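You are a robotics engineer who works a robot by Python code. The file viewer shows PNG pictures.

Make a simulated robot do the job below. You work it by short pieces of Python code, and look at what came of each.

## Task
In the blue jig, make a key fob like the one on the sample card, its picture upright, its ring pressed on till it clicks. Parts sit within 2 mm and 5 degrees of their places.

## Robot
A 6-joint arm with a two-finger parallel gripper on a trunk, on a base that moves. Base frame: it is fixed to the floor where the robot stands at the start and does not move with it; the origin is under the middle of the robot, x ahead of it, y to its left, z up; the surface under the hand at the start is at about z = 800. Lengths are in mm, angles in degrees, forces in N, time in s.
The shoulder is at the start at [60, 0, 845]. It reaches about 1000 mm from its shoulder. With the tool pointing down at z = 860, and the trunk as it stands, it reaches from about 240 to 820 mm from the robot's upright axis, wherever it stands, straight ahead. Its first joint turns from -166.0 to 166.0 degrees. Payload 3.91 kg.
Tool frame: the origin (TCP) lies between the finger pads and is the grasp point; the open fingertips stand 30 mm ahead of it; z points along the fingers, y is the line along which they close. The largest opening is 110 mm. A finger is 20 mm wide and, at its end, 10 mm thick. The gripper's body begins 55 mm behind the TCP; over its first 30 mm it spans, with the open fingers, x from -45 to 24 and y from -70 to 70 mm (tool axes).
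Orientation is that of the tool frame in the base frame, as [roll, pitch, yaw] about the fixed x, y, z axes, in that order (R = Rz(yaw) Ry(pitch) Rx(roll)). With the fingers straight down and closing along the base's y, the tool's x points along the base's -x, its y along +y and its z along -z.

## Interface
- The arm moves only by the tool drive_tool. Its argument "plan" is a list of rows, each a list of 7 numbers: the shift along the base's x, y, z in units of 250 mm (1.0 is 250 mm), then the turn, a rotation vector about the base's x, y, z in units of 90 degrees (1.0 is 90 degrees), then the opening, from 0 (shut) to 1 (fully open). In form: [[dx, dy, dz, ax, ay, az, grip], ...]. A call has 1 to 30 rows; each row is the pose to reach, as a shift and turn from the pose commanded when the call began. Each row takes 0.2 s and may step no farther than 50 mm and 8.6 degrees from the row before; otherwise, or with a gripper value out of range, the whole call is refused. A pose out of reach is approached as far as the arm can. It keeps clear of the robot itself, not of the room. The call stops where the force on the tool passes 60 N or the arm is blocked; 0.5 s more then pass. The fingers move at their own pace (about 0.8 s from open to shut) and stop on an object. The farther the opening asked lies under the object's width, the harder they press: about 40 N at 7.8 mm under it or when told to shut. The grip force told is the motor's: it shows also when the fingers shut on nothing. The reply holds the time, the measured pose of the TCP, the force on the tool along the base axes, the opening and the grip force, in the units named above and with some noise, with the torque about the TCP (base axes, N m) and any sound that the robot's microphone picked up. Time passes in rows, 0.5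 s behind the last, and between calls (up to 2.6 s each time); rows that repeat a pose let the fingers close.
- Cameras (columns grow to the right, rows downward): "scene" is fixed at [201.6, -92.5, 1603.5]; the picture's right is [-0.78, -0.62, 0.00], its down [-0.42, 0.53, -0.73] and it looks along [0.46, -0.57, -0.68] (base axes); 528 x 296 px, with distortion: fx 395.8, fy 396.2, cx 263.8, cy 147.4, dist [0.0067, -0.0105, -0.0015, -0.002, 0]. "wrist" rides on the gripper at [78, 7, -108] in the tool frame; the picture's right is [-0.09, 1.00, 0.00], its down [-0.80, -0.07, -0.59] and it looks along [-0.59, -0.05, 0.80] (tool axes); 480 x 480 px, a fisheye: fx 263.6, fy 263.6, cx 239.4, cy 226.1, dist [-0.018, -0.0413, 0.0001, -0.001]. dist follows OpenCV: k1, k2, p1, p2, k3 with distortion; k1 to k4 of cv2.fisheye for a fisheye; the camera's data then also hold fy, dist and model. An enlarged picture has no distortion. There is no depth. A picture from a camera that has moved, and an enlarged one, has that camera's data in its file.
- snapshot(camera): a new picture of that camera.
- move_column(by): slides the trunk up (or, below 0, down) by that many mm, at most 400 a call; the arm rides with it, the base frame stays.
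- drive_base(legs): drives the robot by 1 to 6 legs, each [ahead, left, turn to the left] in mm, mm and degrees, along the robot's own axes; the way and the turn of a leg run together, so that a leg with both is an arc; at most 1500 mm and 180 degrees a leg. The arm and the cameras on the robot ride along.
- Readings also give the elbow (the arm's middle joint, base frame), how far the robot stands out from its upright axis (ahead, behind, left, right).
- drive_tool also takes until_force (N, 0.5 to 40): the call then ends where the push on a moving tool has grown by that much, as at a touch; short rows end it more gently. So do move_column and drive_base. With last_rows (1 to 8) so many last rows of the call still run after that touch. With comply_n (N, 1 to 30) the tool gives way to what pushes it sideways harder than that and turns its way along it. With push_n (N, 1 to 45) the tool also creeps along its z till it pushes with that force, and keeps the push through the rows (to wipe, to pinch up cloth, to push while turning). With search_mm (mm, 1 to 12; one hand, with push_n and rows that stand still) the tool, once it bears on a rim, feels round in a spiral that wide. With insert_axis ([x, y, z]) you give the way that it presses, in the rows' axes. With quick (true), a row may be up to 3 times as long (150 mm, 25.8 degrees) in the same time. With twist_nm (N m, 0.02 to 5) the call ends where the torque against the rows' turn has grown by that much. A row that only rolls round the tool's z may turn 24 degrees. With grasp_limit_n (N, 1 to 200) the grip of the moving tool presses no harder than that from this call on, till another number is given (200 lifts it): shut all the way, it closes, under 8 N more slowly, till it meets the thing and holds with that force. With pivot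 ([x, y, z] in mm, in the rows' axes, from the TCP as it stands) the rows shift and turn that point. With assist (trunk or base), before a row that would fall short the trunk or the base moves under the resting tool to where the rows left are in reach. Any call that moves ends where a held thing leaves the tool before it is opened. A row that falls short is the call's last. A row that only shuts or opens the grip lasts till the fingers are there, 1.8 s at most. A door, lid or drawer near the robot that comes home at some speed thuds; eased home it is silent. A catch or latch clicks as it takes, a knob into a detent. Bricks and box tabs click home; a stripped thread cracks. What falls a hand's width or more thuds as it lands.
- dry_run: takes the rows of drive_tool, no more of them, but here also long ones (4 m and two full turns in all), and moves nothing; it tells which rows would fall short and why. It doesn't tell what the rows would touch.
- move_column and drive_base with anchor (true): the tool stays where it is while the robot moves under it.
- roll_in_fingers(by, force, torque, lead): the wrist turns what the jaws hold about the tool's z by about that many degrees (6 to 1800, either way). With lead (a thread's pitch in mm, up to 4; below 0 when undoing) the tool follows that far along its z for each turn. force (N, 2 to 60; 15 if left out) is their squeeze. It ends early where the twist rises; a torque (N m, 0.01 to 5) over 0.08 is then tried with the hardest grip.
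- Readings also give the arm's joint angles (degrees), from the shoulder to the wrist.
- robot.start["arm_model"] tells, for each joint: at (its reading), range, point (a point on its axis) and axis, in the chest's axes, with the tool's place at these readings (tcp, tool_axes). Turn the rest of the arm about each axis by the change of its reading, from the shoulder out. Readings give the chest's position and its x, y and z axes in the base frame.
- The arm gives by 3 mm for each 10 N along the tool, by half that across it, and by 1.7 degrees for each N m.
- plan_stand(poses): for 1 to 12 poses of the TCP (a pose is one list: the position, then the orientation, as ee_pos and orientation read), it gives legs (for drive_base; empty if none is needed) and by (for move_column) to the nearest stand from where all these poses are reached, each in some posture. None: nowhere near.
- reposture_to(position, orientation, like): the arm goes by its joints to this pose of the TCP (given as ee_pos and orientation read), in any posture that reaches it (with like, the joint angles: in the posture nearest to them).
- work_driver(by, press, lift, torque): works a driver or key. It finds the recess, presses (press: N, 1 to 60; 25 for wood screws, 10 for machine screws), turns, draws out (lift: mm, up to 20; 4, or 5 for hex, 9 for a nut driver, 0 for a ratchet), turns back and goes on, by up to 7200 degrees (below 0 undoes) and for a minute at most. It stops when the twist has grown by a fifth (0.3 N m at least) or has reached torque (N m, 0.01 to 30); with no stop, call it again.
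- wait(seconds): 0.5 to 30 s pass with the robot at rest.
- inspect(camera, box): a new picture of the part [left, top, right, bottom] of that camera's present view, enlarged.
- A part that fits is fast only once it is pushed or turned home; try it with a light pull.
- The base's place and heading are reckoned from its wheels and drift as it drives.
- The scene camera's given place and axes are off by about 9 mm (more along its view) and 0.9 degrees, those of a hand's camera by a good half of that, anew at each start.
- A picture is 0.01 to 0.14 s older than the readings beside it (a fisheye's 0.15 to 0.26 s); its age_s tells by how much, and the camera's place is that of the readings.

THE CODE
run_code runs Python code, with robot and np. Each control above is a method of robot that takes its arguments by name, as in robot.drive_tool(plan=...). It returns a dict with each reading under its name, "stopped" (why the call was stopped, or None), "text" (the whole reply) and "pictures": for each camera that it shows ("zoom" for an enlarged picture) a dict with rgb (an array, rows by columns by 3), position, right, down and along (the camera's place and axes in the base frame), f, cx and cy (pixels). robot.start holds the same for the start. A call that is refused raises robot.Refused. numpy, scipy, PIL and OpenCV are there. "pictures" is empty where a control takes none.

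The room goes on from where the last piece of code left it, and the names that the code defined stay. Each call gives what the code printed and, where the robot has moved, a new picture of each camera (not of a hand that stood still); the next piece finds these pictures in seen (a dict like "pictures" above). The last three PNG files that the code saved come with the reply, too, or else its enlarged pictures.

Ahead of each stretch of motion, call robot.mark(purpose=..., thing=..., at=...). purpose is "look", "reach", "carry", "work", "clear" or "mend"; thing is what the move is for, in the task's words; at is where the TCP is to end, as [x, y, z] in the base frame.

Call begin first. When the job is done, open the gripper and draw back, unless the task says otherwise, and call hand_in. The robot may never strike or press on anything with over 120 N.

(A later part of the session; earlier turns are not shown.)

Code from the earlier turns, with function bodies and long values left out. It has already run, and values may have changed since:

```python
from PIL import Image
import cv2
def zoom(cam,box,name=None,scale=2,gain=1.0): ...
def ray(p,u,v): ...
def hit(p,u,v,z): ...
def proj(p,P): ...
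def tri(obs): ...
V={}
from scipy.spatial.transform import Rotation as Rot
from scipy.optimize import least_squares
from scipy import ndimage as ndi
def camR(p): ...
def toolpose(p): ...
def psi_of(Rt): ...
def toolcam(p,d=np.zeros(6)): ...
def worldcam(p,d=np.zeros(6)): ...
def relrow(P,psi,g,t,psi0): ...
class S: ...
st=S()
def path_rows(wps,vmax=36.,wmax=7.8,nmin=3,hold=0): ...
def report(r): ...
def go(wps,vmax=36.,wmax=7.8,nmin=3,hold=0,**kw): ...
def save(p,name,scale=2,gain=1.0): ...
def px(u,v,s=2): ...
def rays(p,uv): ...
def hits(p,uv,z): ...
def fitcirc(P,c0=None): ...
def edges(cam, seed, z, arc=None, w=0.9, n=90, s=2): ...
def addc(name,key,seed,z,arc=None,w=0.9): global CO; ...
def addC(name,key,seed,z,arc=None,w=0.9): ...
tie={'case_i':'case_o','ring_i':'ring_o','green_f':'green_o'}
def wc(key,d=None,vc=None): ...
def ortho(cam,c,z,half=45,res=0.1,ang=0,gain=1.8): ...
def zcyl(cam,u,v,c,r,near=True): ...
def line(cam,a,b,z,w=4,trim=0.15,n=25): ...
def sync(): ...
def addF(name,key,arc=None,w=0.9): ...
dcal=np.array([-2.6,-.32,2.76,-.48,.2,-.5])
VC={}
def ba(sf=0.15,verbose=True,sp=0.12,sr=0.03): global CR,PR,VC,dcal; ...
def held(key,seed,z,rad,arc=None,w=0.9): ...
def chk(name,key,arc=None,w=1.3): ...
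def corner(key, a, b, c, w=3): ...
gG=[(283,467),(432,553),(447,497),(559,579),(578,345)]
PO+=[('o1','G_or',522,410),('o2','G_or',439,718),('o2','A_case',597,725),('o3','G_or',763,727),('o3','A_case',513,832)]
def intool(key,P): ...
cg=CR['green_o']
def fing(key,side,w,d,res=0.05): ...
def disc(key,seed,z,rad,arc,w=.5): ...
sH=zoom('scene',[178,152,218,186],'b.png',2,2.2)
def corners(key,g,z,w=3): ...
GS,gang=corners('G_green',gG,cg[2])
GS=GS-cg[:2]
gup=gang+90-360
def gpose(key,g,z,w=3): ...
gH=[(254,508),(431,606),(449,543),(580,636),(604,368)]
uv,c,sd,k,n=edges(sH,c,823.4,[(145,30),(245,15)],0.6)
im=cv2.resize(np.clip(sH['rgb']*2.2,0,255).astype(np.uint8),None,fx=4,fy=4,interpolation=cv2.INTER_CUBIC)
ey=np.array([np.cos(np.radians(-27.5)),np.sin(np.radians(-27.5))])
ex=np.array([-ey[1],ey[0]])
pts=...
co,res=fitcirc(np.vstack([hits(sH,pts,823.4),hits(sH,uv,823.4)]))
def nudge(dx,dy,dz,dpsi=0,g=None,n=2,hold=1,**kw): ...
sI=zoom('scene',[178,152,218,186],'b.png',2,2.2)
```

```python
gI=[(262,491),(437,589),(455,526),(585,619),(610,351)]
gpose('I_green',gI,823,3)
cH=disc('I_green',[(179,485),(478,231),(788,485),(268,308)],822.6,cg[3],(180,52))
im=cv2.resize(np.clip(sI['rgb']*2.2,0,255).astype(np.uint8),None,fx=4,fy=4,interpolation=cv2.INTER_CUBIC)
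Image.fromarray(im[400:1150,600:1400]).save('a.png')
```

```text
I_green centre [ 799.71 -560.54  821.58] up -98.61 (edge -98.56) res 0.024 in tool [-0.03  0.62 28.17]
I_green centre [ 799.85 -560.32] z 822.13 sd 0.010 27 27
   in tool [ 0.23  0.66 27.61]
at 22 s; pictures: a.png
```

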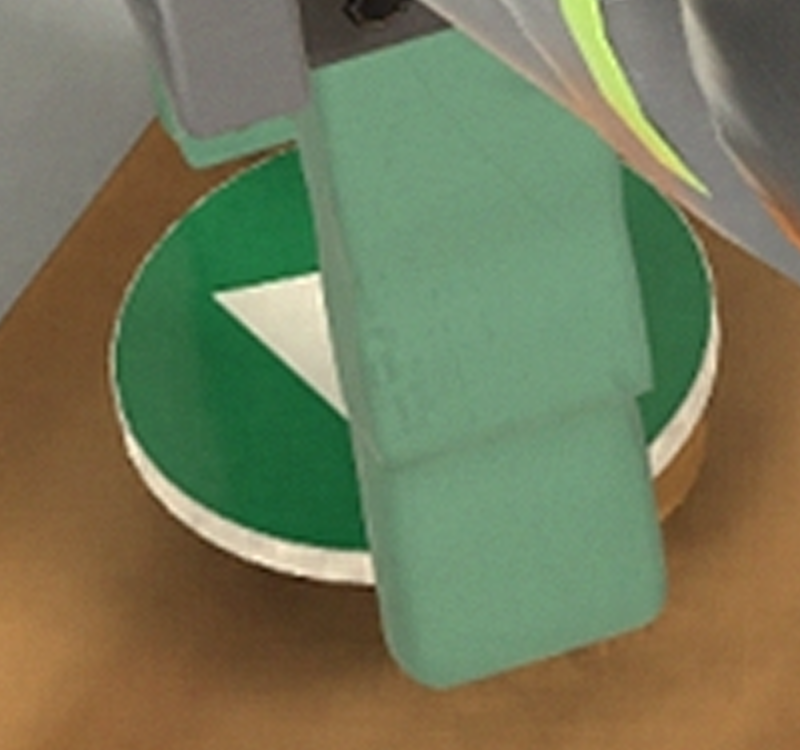

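```python
d_=[0.3/250,-0.15/250,-0.35/250]
r=robot.drive_tool(plan=[d_+[0,0,0,48.6/110],d_+[0,0,0,0]],grasp_limit_n=7)
st.P=st.P+np.array(d_)*250;st.g=0;report(r)
V['J_green']=zoom('wrist',[180,135,295,250],'a.png',2,1.6)
sJ=zoom('scene',[178,152,218,186],'b.png',2,2.2)
def autoseed(key,g):
    im=V[key]['rgb'].astype(float);g=np.array(g,float)
    gr=ndi.gaussian_filter(im[...,1]-im[...,0],1)/np.maximum(ndi.gaussian_filter(im[...,1],1),1)
    lab,_=ndi.label(gr<0.14);c=((g[0]+g[2]+g[4])/3/2).astype(int);m=(lab==lab[c[1],c[0]]).astype(np.uint8)
    ct=max(cv2.findContours(m,cv2.RETR_EXTERNAL,cv2.CHAIN_APPROX_NONE)[0],key=len)
    ap=cv2.approxPolyDP(ct,4,True)[:,0]*2+.5
    return [tuple(ap[np.argmin(np.linalg.norm(ap-q,axis=1))]) for q in g]
gJ=autoseed('J_green',gI);print(np.array(gJ));gpose('J_green',gJ,823,3)
```

```text
t 22.8 stop None | cmd [ 798.5 -560.2  851.7] -117.5 | cam-derived [ 797.82 -559.86  851.53] [-117.38   -0.03    0.08] | ee [799.6, -560.9, 850.7] [179.9, 0.0, 62.7]
   F [0.6, 0.1, 0.6] T [-0.01, -0.01, 0.01] w 45.0 gf 7.5 J [7.3, 53.1, 0.0, 42.7, 0.0, 84.0, 110.1] chest [83.4, -411.7, 844.8]
   extra {"joints allow a turn about the tool's z of": [60.0, -280.0]}
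[[268.5 466.5]
 [412.5 586.5]
 [450.5 534.5]
 [554.5 640.5]
 [634.5 394.5]]
J_green centre [ 797.68 -560.45  824.03] up -109.88 (edge -109.95) res 0.039 in tool [-0.57  0.11 27.5 ]
at 23 s; pictures: scene, wrist, a.png, b.png
```

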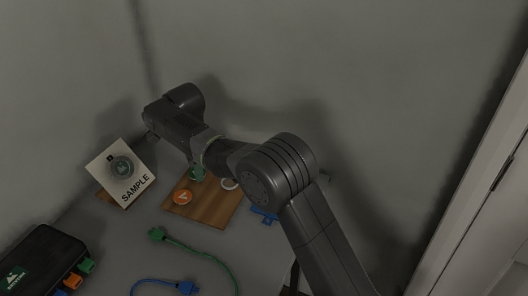

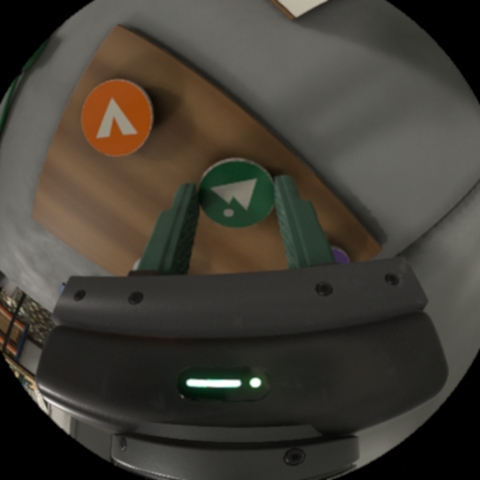

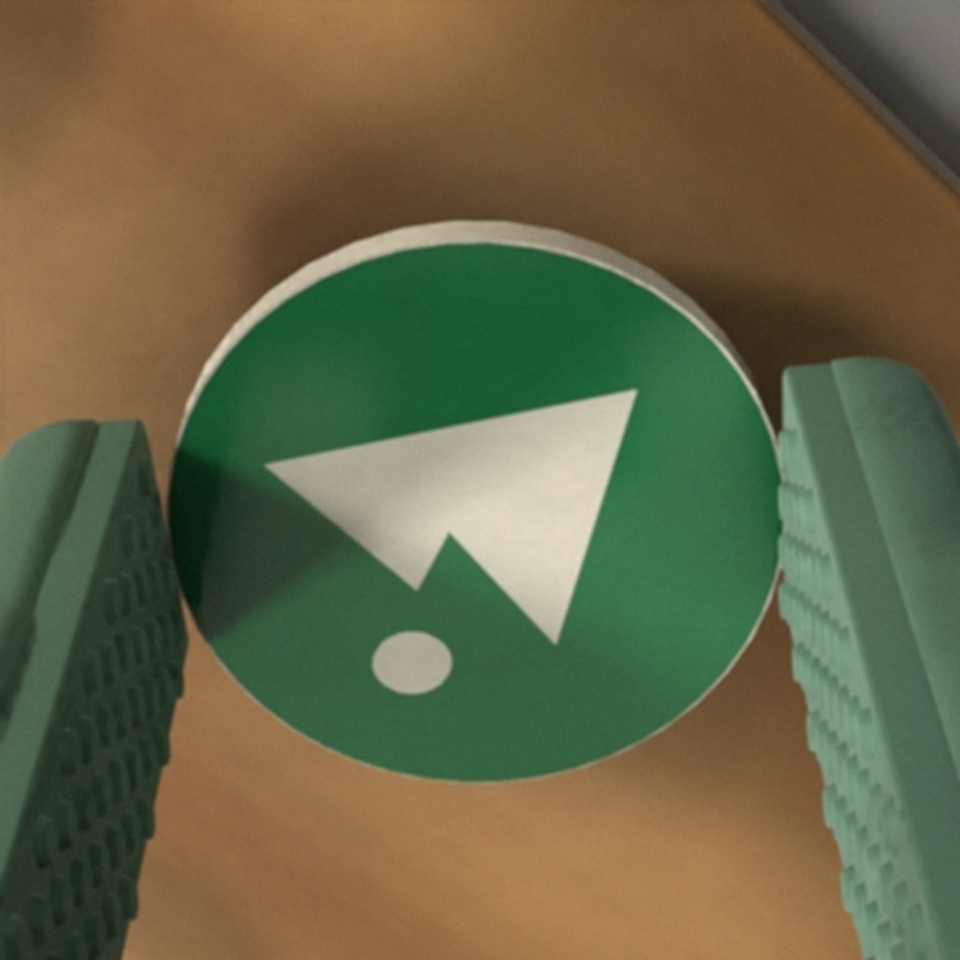

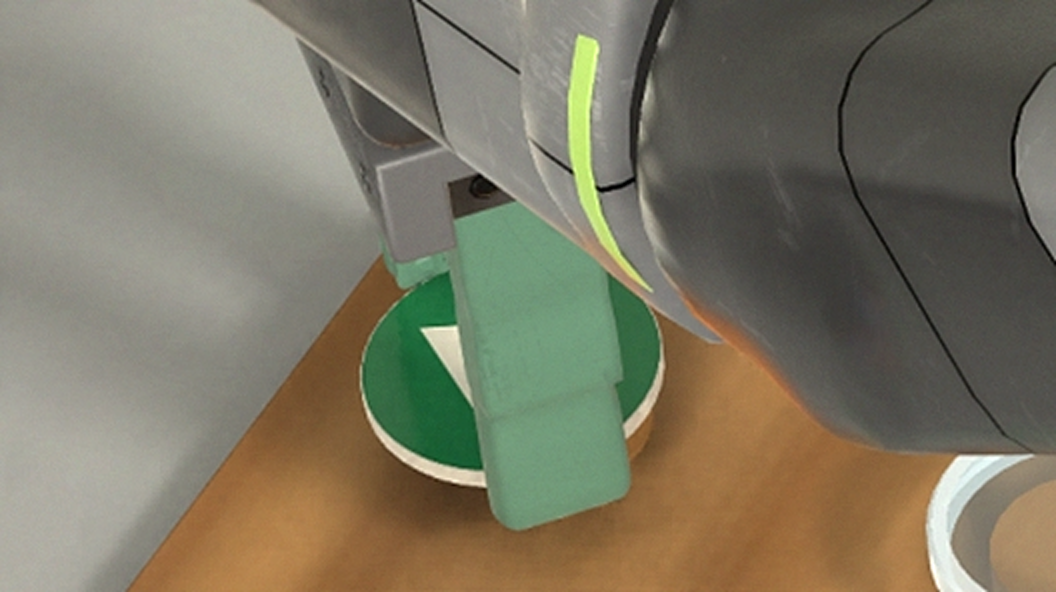

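```python
r=robot.wait(seconds=0.5);report(r)
V['K_green']=zoom('wrist',[180,135,295,250],'a.png',2,1.6)
sK=zoom('scene',[178,152,218,186],'b.png',2,2.2)
gK=autoseed('K_green',gJ);print(np.array(gK));gpose('K_green',gK,823,3)
```

```text
t 23.3 stop None | cmd [ 798.5 -560.2  851.7] -117.5 | cam-derived [ 797.91 -559.87  851.54] [-117.38   -0.03    0.08] | ee [799.7, -560.9, 850.7] [179.9, 0.0, 62.7]
   F [-0.2, -0.5, 0.2] T [0.01, 0.01, -0.01] w 45.0 gf 7.4 J [7.3, 53.1, 0.0, 42.7, 0.0, 84.0, 110.1] chest [83.4, -411.7, 844.8]
   extra {'mean force': [0.1, -0.04, -0.07]}
[[266.5 468.5]
 [410.5 586.5]
 [448.5 534.5]
 [552.5 640.5]
 [630.5 392.5]]
K_green centre [ 797.66 -560.38  824.04] up -109.75 (edge -109.61) res 0.058 in tool [-0.56 -0.02 27.5 ]
at 23 s; pictures: scene, wrist, a.png, b.png
```

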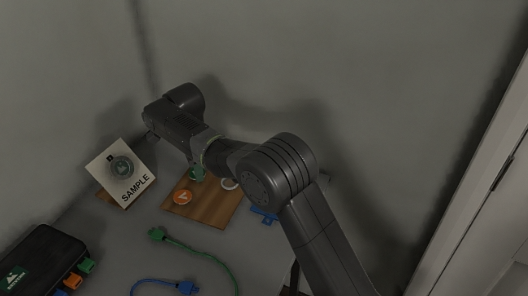

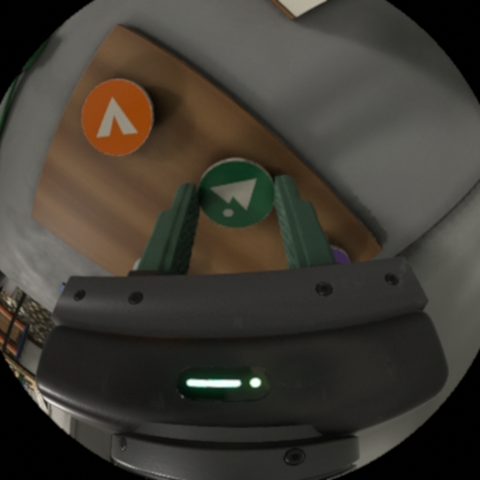

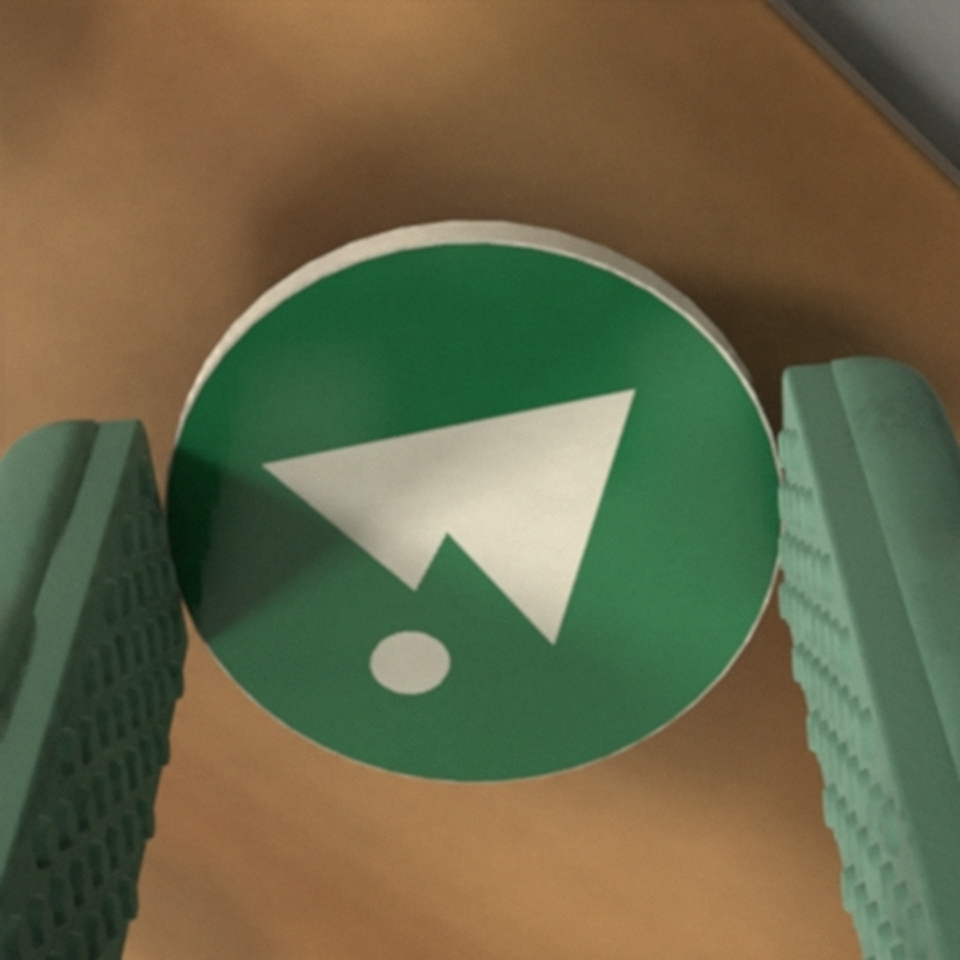

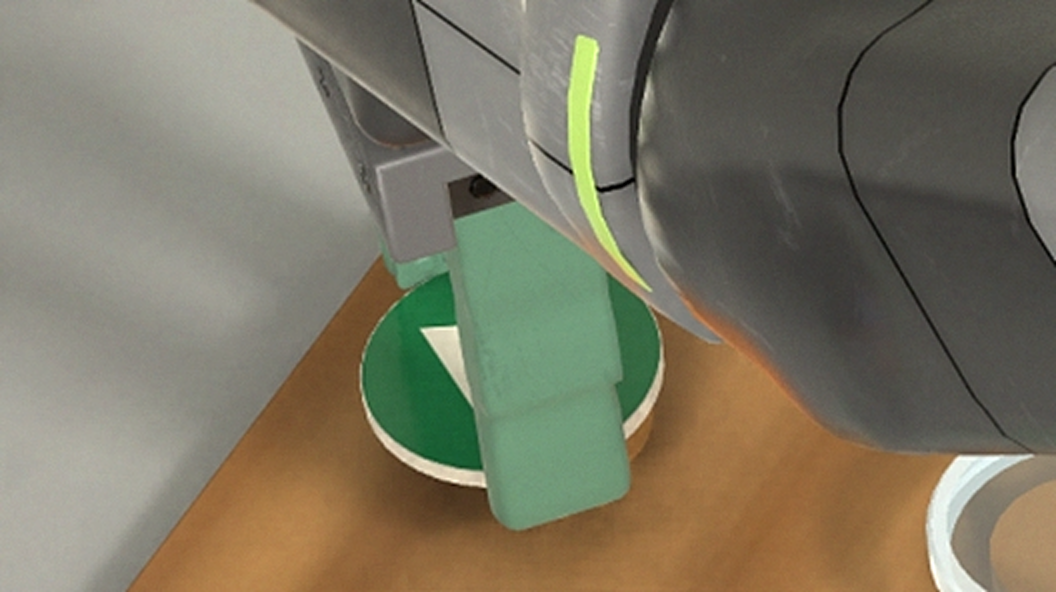

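```python
robot.mark(purpose='carry',thing='green mountain picture into the case',at=[575.5,-620.4,856])
r=go([(796,-561,872,-113,0),(690,-590,886,-58,0),(581,-619,876,2,0),(575.5,-620.4,860.5,6.1,0)],vmax=30,wmax=8.2)
r=robot.wait(seconds=0.5);report(r)
V['L_green']=zoom('wrist',[175,130,300,255],'a.png',2,1.8)
V['L_jig']=zoom('wrist',[130,85,350,285],'b.png',2,1.8)
sL=zoom('scene',[250,182,298,224],'c.png',2,2.4)
```

```text
t 28.6 stop None | cmd [ 575.5 -620.4  860.5] 6.1 | cam-derived [ 576.38 -618.63  861.2 ] [ 5.72  0.09 -0.23] | ee [575.7, -620.2, 861.0] [-179.8, 0.0, -174.3]
   F [-0.2, -0.2, 0.2] T [0.03, 0.01, 0.01] w 44.9 gf 6.6 J [18.0, 28.3, 0.0, 83.8, -0.2, 67.8, -23.7] chest [82.6, -411.9, 844.8]
   extra {"joints allow a turn about the tool's z of": [190.0, -140.0]}
t 29.1 stop None | cmd [ 575.5 -620.4  860.5] 6.1 | cam-derived [ 576.51 -618.62  861.43] [ 5.68  0.08 -0.24] | ee [575.8, -620.2, 861.2] [-179.8, 0.0, -174.4]
   F [-0.1, 0.3, 0.3] T [0.0, -0.02, 0.01] w 44.9 gf 6.6 J [18.0, 28.3, 0.0, 83.8, -0.2, 67.8, -23.6] chest [82.6, -411.9, 844.8]
   extra {'mean force': [-0.03, -0.01, 0.39]}
at 29 s; pictures: scene, wrist, a.png, b.png, c.png
```

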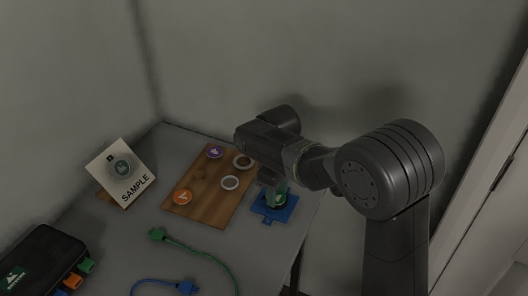

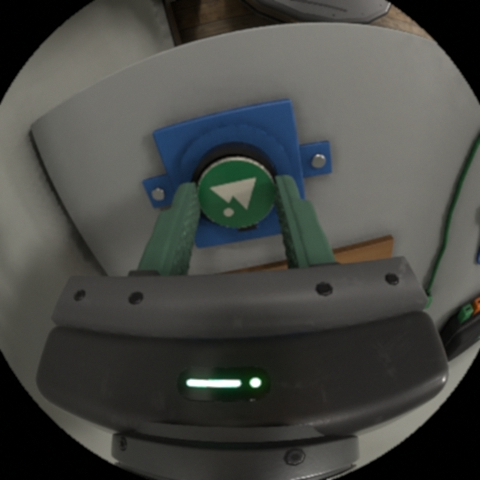

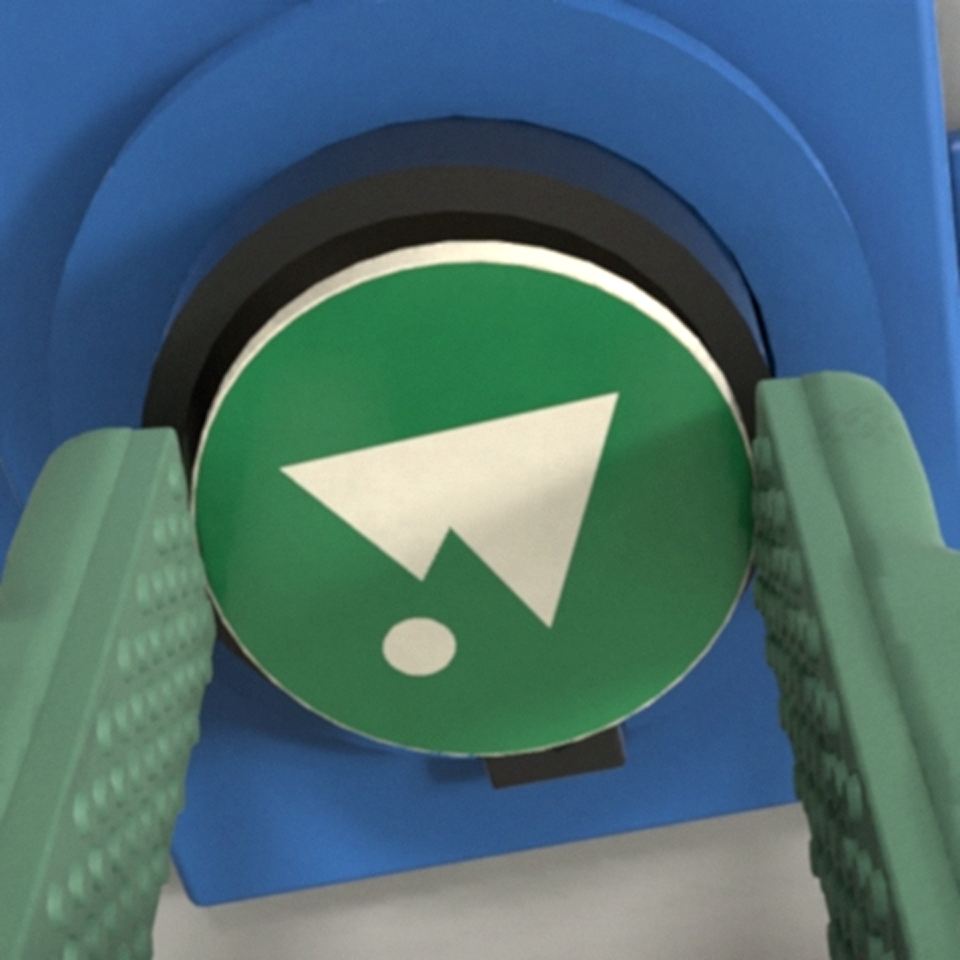

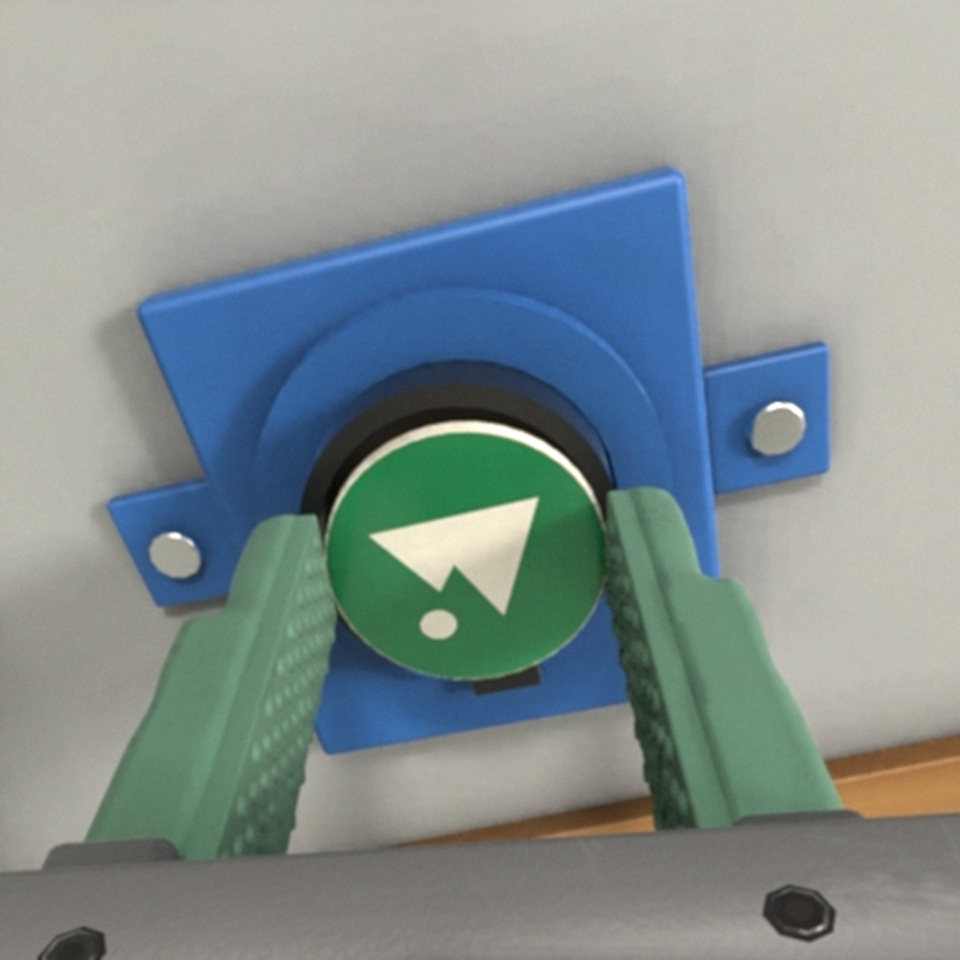

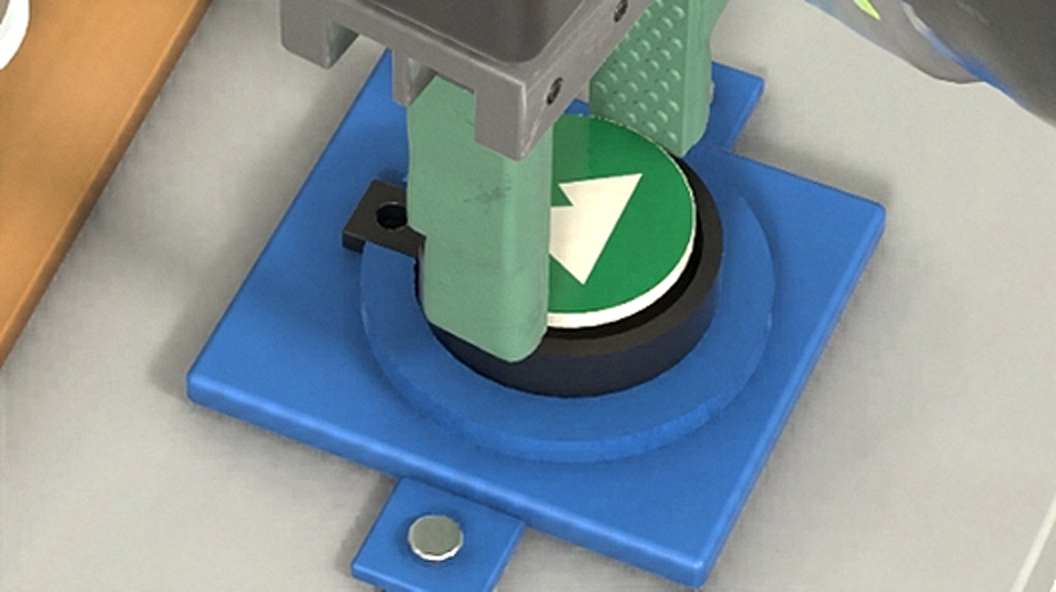

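```python
def screw(key,name):
    cam=wc(key);P=PR[name];half=7.;res=.05
    im=ortho(cam,P,P[2],half,res,ang=0,gain=1).astype(float)
    m=(im[...,0]/np.maximum(im[...,2],1)>0.72)&(im[...,0]>40)
    m=ndi.binary_fill_holes(ndi.binary_opening(m,iterations=3));lab,n=ndi.label(m);k=1+np.argmax(ndi.sum(m,lab,range(1,n+1)))
    r_,c_=ndi.center_of_mass(lab==k);n=im.shape[0]
    Q=np.array([P[0]-(r_-(n-1)/2)*res,P[1]-(c_-(n-1)/2)*res,P[2]])
    return Q,np.sqrt((lab==k).sum()/np.pi)*res
def screwbox(name):
    p=robot.snapshot(camera='wrist')['pictures']['wrist'];u,v=proj(worldcam(p,dcal),PR[name])[0]
    return [int(u-36),int(v-36),int(u+36),int(v+36)]
def localize(tag):
    VC[tag]=np.zeros(6)
    for n in('sL','sR'): V[tag+'_'+n]=zoom('wrist',screwbox(n))
    (a,ra),(b,rb)=screw(tag+'_sL','sL'),screw(tag+'_sR','sR')
    ua=proj(wc(tag+'_sL'),a)[0];ub=proj(wc(tag+'_sR'),b)[0]
    f=lambda x:np.r_[(hit(wc(tag+'_sL',None,np.r_[x[:3],0,0,x[3]]),*ua,PR['sL'][2])-PR['sL'])[:2],(hit(wc(tag+'_sR',None,np.r_[x[:3],0,0,x[3]]),*ub,PR['sR'][2])-PR['sR'])[:2]]
    x=least_squares(f,np.zeros(4)).x;VC[tag]=np.r_[x[:3],0,0,x[3]]
    print(tag,'screw radii %.2f %.2f'%(ra,rb),'corr',x,'tool',intool(tag+'_sL',a)[1:])
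    return ua*2+.5,ub*2+.5
ua,ub=localize('L')
PO+=[('sL','L_sL',*ua),('sR','L_sR',*ub)]
addC('jig_i','L_green',[(230,215),(470,115),(700,210),(770,350)],815,(165,40),w=0.5)
addC('cj_i','L_green',[(215,345),(460,211),(640,270),(300,255)],826,(186,50),w=0.45)
addC('cj_o','L_green',[(150,385),(460,166),(740,305),(250,235)],826,(180,62),w=0.45);tie['cj_i']='cj_o'
ba(sp=0.7,sr=0.12,verbose=False)
print(PR['sL'],PR['sR'])
gL=autoseed('L_green',[(279,467),(423,581),(451,527),(551,628),(619,392)]);PL,up=gpose('L_green',gL,833,3)
print('tab end',line(wc('L_green'),(495,789),(626,765),814)[2]-90,'jig edge',line(wc('L_green'),(210,906),(795,803),810)[2]-90)
```

```text
L screw radii 4.77 4.88 corr [-0.16 -0.67 -0.79 -0.18] tool (array([ 576.35, -619.29,  860.63]), array([ 5.5 ,  0.08, -0.24]))
jig_i L_green [ 576.89 -619.55   27.69] sd 0.033 21 21
cj_i L_green [ 576.53 -619.92   23.51] sd 0.022 26 26
cj_o L_green [ 576.51 -619.92   27.1 ] sd 0.026 31 32
   case_i A_case -0.048 0.037
   ring_i A_ring -0.046 0.047
   green_o A_ring -0.065 0.050
   or_o A_case -0.016 0.098
   n3 B_jig [-0.5   1.04]
   B_fR [-0.41 -0.1 ]
chi2 119.5267541034456 d [-1.96  0.75  1.52 -0.23  0.21 -0.25] +- [0.29 0.23 0.41 0.07 0.07 0.09] fg [9.8  1.01]
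case_i [ 681.15 -508.05  826.29   23.29] +- [0.37 0.37 0.57 0.06]
case_o [ 681.16 -508.06  826.29   26.86] +- [0.37 0.37 0.57 0.07]
cj_i [ 576.18 -620.47  826.     23.39] +- [3.83 0.4  7.07 1.18]
cj_o [ 576.18 -620.47  826.     26.98] +- [3.83 0.4  7.07 1.36]
green_o [ 798.18 -559.43  823.67   22.57] +- [0.51 0.45 0.59 0.08]
jig_i [ 576.18 -620.03  815.42   27.32] +- [0.35 0.39 0.58 0.08]
lens_o [ 707.48 -589.92  825.32   22.91] +- [0.37 0.38 0.56 0.07]
or_o [ 768.99 -480.55  824.02   22.91] +- [0.5  0.45 0.61 0.07]
ring_i [ 732.21 -674.07  818.82   20.25] +- [0.48 0.52 0.62 0.06]
ring_o [ 732.21 -674.07  818.81   30.43] +- [0.48 0.52 0.62 0.09]
A [ 1.28  0.52  0.04 -0.    0.09  0.11]
B [ 1.61 -1.07 -1.31 -0.06 -0.06  0.04]
C [ 0.25 -0.22  0.63 -0.02 -0.02  0.12]
E [-0.79  0.77 -0.61  0.01  0.04 -0.03]
F [ 0.01  0.08 -0.15  0.07 -0.01  0.  ]
G [ 0.12 -0.09  0.86 -0.02  0.01 -0.04]
L [ 0.   -0.56 -0.57  0.04  0.   -0.04]
[ 562.78 -564.71  807.99] [ 589.78 -675.45  807.73]
L_green centre [ 576.39 -619.31  833.74] up 14.63 (edge 14.70) res 0.038 in tool [ 0.1  -0.02 27.12]
tab end 13.52610322163818 jig edge 13.66717587318837
at 29 s; pictures: 112_zoom.png, 114_zoom.png
```

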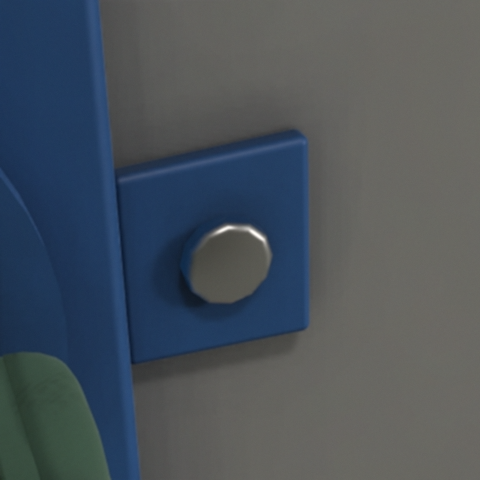

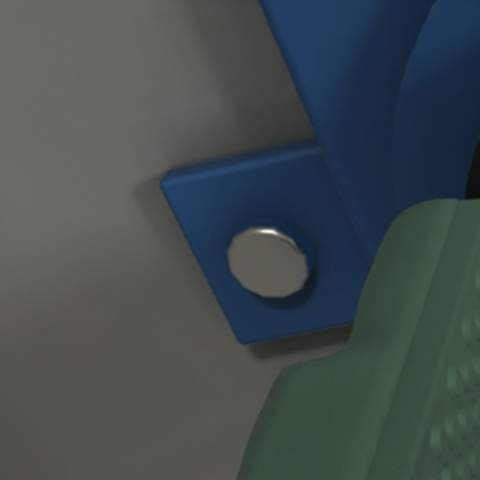

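```python
def green_outline(key,P,r0=22.57,arcs=((0,62),(180,62))):
    cam=wc(key);im=ndi.gaussian_filter(cam['rgb'].astype(float),(.6,.6,0))
    away=np.arctan2(P[1]-cam['position'][1],P[0]-cam['position'][0]);out=[]
    rr=np.linspace(-1.3,1.0,47)
    for a0,h in arcs:
        for a in away+np.radians(np.arange(a0-h,a0+h+.1,3)):
            pr=0
            for da in np.radians([-1,-.5,0,.5,1]):
                uv=proj(cam,np.stack([P[0]+(r0+rr)*np.cos(a+da),P[1]+(r0+rr)*np.sin(a+da),0*rr+P[2]],1));pr=pr+ndi.map_coordinates(im[...,0],[uv[:,1],uv[:,0]],order=1)
            g=ndi.gaussian_filter1d(pr,2,order=1,mode='nearest');i=int(np.argmax(g))
            if 2<i<44:
                o=0.5*(g[i-1]-g[i+1])/(g[i-1]-2*g[i]+g[i+1]);r_=r0+rr[i]+o*.05;out.append([P[0]+r_*np.cos(a),P[1]+r_*np.sin(a),P[2]])
    out=np.array(out);c,res=fitcirc(out);return proj(cam,out),c,res.std()
def circ3d(key,uv,P,rad):
    cam=wc(key);D=rays(cam,uv)
    def f(x):
        n=np.array([x[3],x[4],1.]);H=cam['position']+D*(((x[:3]-cam['position'])@n)/(D@n))[:,None]
        return np.linalg.norm(H-x[:3],axis=1)-rad
    s=least_squares(f,np.r_[P,0,0],loss='soft_l1',f_scale=.05);return s.x[:3],np.degrees(s.x[3:]),s.fun.std()
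cg=CR['green_o'];GS,gang=corners('G_green',gG,cg[2]);gup=gang+90-360
uv,c,sd=green_outline('G_green',cg[:3]);print('G',c,sd);GS=GS-c[:2];rG=c[2]
def gfull(key,g,z):
    P,up=gpose(key,g,z,3);cam=wc(key)
    uv,c,sd=green_outline(key,P);D=rays(cam,uv)
    Q,_=corners(key,g,z,3);DQ=np.c_[Q,np.full(5,z)]-cam['position']
    def f(x):
        R=Rot.from_rotvec(np.radians([x[3],x[4],0])).as_matrix()@Rot.from_euler('z',x[5]-gup,degrees=True).as_matrix();n=R[:,2]
        loc=lambda D:((cam['position']+D*(((x[:3]-cam['position'])@n)/(D@n))[:,None]-x[:3])@R)[:,:2]
        return np.r_[(np.linalg.norm(loc(D),axis=1)-rG)*.4,(loc(DQ)-GS).ravel()]
    s=least_squares(f,np.r_[P,0,0,up]);print('   full',s.x,'res %.3f'%s.fun.std(),'in tool',intool(key,s.x[:3])[0]);return s.x
for k,g,z in(('H_green',gH,823),('I_green',gI,823),('K_green',gK,824),('L_green',gL,833.5)): xL=gfull(k,g,z)
cL,_=held('L_green',[(150,385),(460,166),(740,305),(250,235)],826.4,CR['case_o'][3],(180,66),.45)
cL2,_=held('L_green',[(215,345),(460,211),(640,270),(300,255)],826.4,CR['case_i'][3],(186,50),.45)
```

```text
G [ 798.19 -559.43   22.56] 0.018656446836566996
H_green centre [ 797.97 -558.99  823.89] up -98.70 (edge -98.63) res 0.028 in tool [-0.4   0.1  26.45]
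   full [ 798.02 -558.93  824.03   -0.07    0.18  -98.75] res 0.009 in tool [-0.32  0.12 26.31]
I_green centre [ 799.77 -560.44  821.76] up -98.62 (edge -98.57) res 0.024 in tool [ 0.09  0.64 27.98]
   full [ 799.82 -560.37  821.91   -0.17    0.09  -98.62] res 0.009 in tool [ 0.17  0.65 27.83]
K_green centre [ 797.73 -560.28  824.23] up -109.77 (edge -109.62) res 0.057 in tool [-0.44 -0.01 27.31]
   full [ 797.79 -560.19  824.43   -0.42    0.22 -109.76] res 0.014 in tool [-0.33  0.   27.11]
L_green centre [ 576.3  -619.3   833.87] up 14.63 (edge 14.70) res 0.038 in tool [ 0.18  0.   26.99]
   full [ 576.28 -619.27  833.85   -0.24    0.09   14.57] res 0.016 in tool [ 0.2   0.04 27.01]
L_green centre [ 575.7  -620.46] z 826.83 sd 0.031 32 34
L_green centre [ 575.78 -620.46] z 826.81 sd 0.022 26 26
at 29 s; pictures: none, as the robot has not moved
```

```python
P=st.P.copy();ps=st.psi
r=go([(P[0]-.5,P[1]-1.2,P[2]-2.2,ps-.9,0),(P[0]-.5,P[1]-1.2,P[2]-6.2,ps-.9,0)],vmax=1.8,until_force=3)
st.P=np.array([575.8,-620.4,856.7])
localize('M')
V['M_green']=zoom('wrist',[175,130,300,255],'a.png',2,1.8)
sM=zoom('scene',[250,182,298,224],'c.png',2,2.4)
gM=autoseed('M_green',gL);xM=gfull('M_green',gM,830)
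```

```text
t 30.9 stop stopped in row 6: the force on the tool changed by as much as was asked; the commanded pose now lies on the row's line, as far along as the tool got | cmd [ 575.  -621.6  854.3] 5.2 | cam-derived [ 575.58 -619.81  856.61] [ 5.18  0.08 -0.14] | ee [574.6, -620.7, 856.3] [-179.8, -0.1, -174.8]
   F [-0.7, 0.6, -0.1] T [-0.03, -0.02, 0.0] w 44.9 gf 7.1 J [18.0, 28.6, 0.0, 84.2, -0.2, 67.2, -23.2] chest [82.6, -411.9, 844.8]
   extra {"joints allow a turn about the tool's z of": [190.0, -150.0], 'stopped in row 6': "the force on the tool changed by as much as was asked; the commanded pose now lies on the row's line, as far along as the tool got"}
time_s: 30.9
ee_pos: [574.6, -620.7, 856.3]
orientation: [-179.8, -0.1, -174.8]
ft_force: [-0.7, 0.6, -0.1]
wrist_torque: [-0.03, -0.02, 0.0]
width: 44.9
gripper_force: 7.1
joint angles: [18.0, 28.6, 0.0, 84.2, -0.2, 67.2, -23.2]
elbow: [296.9, -459.9, 1245.5]
joints allow a turn about the tool's z of: [190.0, -150.0]
trunk travel left (down, up): [-260.0, 280.0]
robot x, y, heading: [85.0, -414.4, -0.2]
stands out: [562.0, 280.0, 280.0, 280.0]
chest position: [82.6, -411.9, 844.8]
chest axes: [[1.0, -0.001, -0.0009], [0.001, 1.0, 0.0006], [0.0009, -0.0006, 1.0]]
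stopped in row 6: the force on the tool changed by as much as was asked; the commanded pose now lies on the row's line, as far along as the tool got
M screw radii 4.76 4.85 corr [ 0.41  0.17 -0.5  -0.07] tool (array([ 575.99, -619.63,  856.11]), array([ 5.11,  0.08, -0.14]))
M_green centre [ 575.78 -619.71  829.11] up 14.06 (edge 14.14) res 0.034 in tool [ 0.18  0.   27.  ]
   full [ 575.79 -619.68  829.06   -0.16    0.11   14.03] res 0.015 in tool [ 0.17  0.03 27.05]
at 31 s; pictures: scene, wrist, a.png, c.png
```

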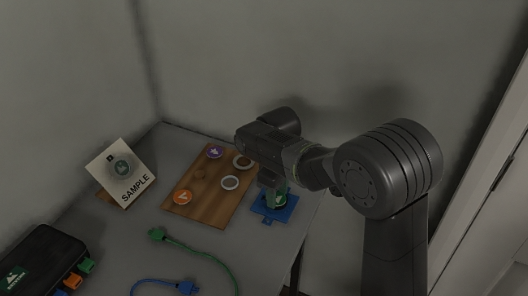

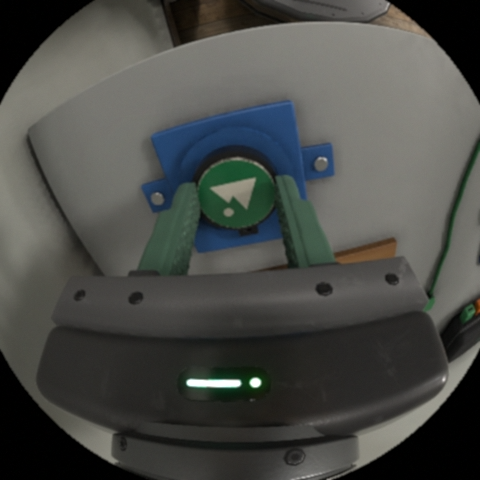

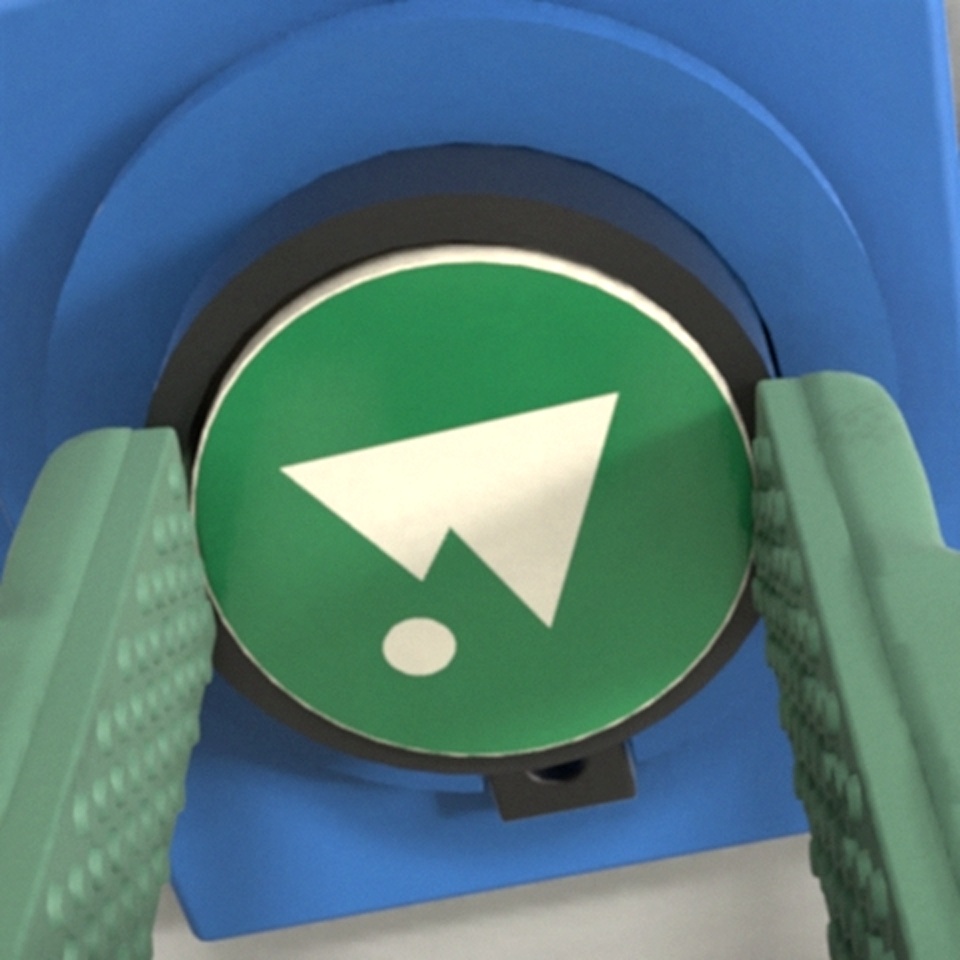

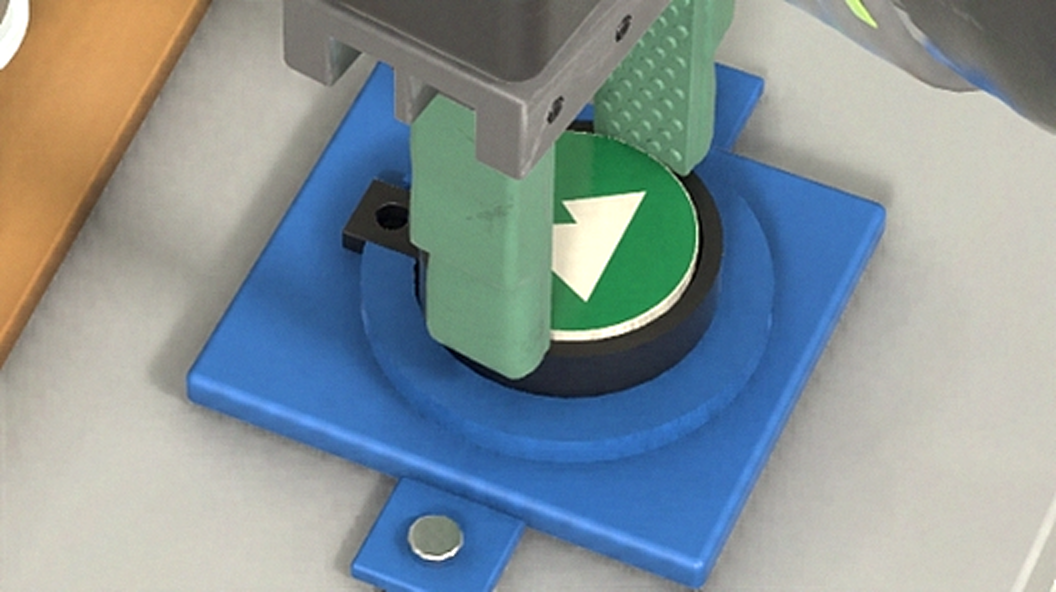

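```python
cM,_=held('M_green',[(148,415),(460,194),(745,330),(250,262)],826.6,CR['case_o'][3],[(180,62),(-25,22),(33,12)],.45)
V['M_near']=zoom('wrist',[195,135,280,200],'a.png',2,2.2)
cam=wc('M_near');print('tab end',line(wc('M_green'),(503,821),(637,796),814.3)[2]-90)
im=ortho(wc('M_green'),cM,cM[2],32,0.07,ang=185,gain=2.2).copy();n=im.shape[0]
for r_ in (23.29,26.86): cv2.circle(im,(n//2,n//2),int(r_/.07),(255,0,0),1)
Image.fromarray(im).save('b.png')
```

```text
M_green centre [ 575.76 -620.34] z 826.66 sd 0.034 50 51
tab end 13.804154514702802
at 31 s; pictures: a.png, b.png
```

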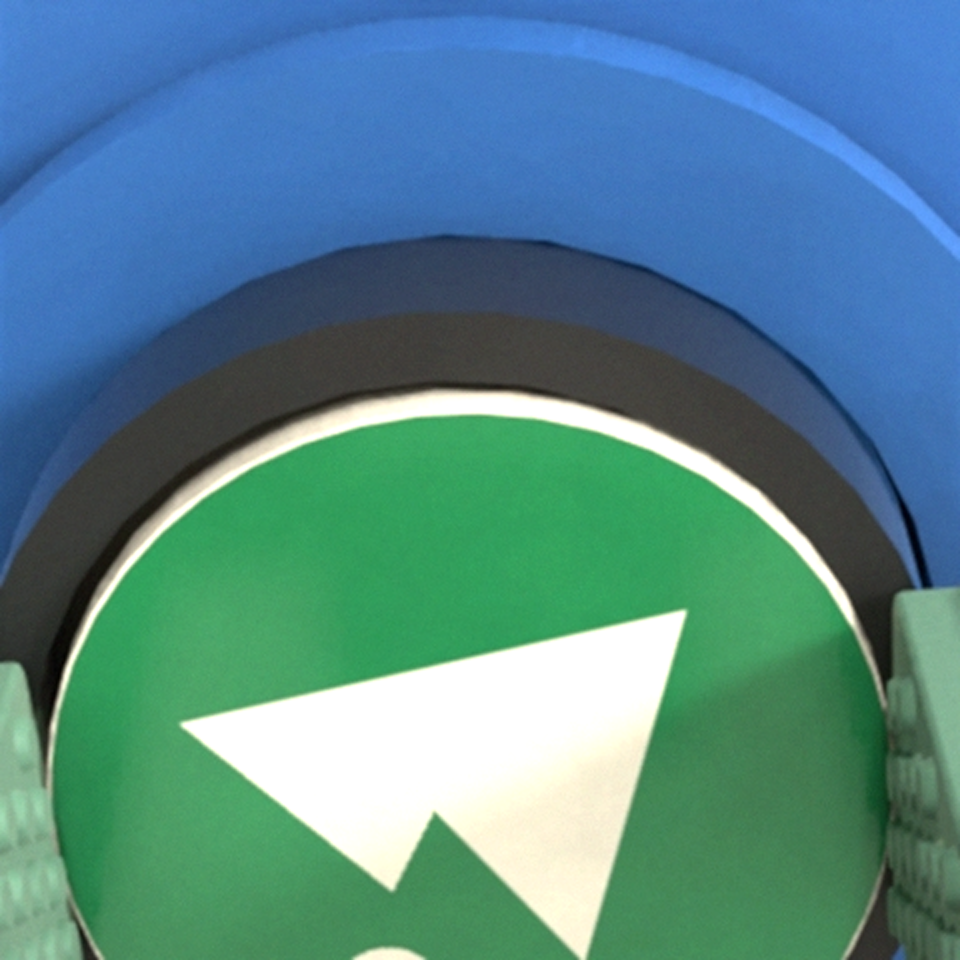

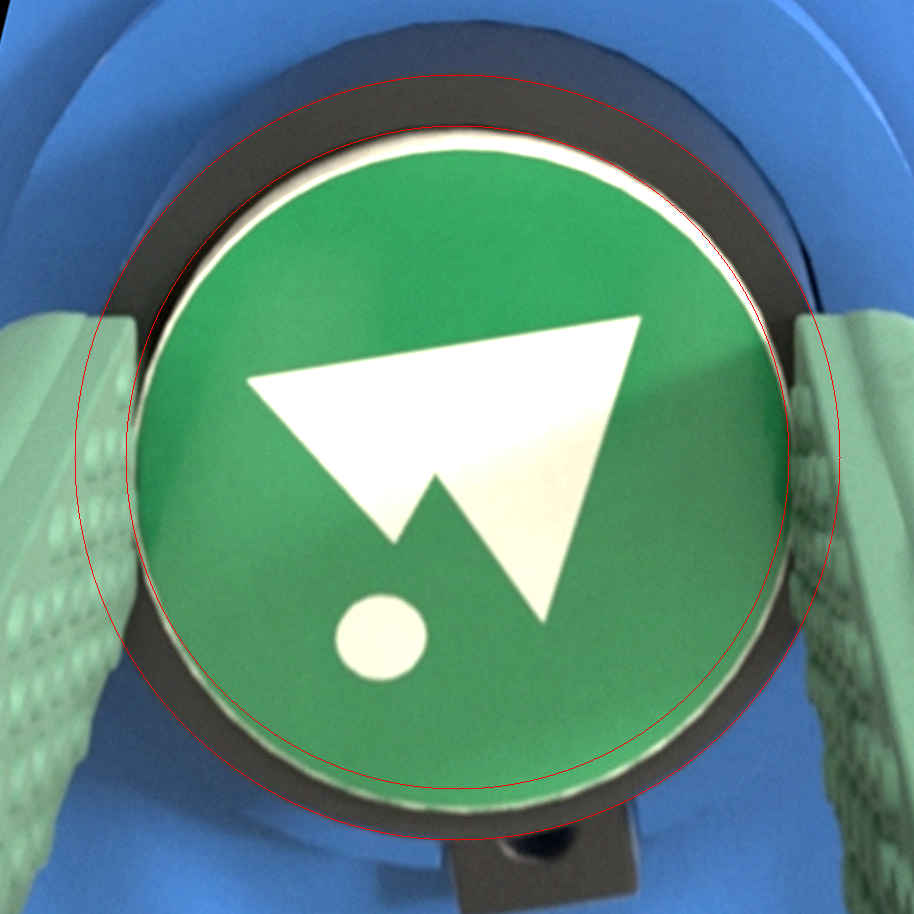

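```python
robot.mark(purpose='clear',thing='green mountain picture in the case',at=[576,-620.1,856.1])
d_=[0,-0.5/250,0]
r=robot.drive_tool(plan=[d_+[0,0,0,0],d_+[0,0,0,54/110]])
st.P=np.array([576.0,-620.1,856.1]);st.g=54;report(r)
localize('N')
V['N_green']=zoom('wrist',[175,130,300,255],'a.png',2,2.0)
sN=zoom('scene',[250,182,298,224],'c.png',2,2.4)
```

```text
t 31.8 stop None | cmd [ 576.  -620.1  856.1] 5.2 | cam-derived [ 575.   -621.33  855.73] [ 5.3   0.28 -0.06] | ee [575.7, -620.5, 855.7] [-179.9, -0.2, -174.8]
   F [0.4, 0.0, 0.9] T [-0.07, 0.0, 0.0] w 53.3 gf 0.1 J [18.2, 28.7, 0.0, 84.0, -0.2, 67.4, -23.3] chest [82.6, -411.9, 844.8]
   extra {"joints allow a turn about the tool's z of": [190.0, -150.0]}
N screw radii 4.72 5.93 corr [-0.6  -0.35  2.69 -1.07] tool (array([ 574.4 , -621.68,  858.41]), array([ 4.23,  0.28, -0.06]))
at 32 s; pictures: scene, wrist, a.png, c.png
```

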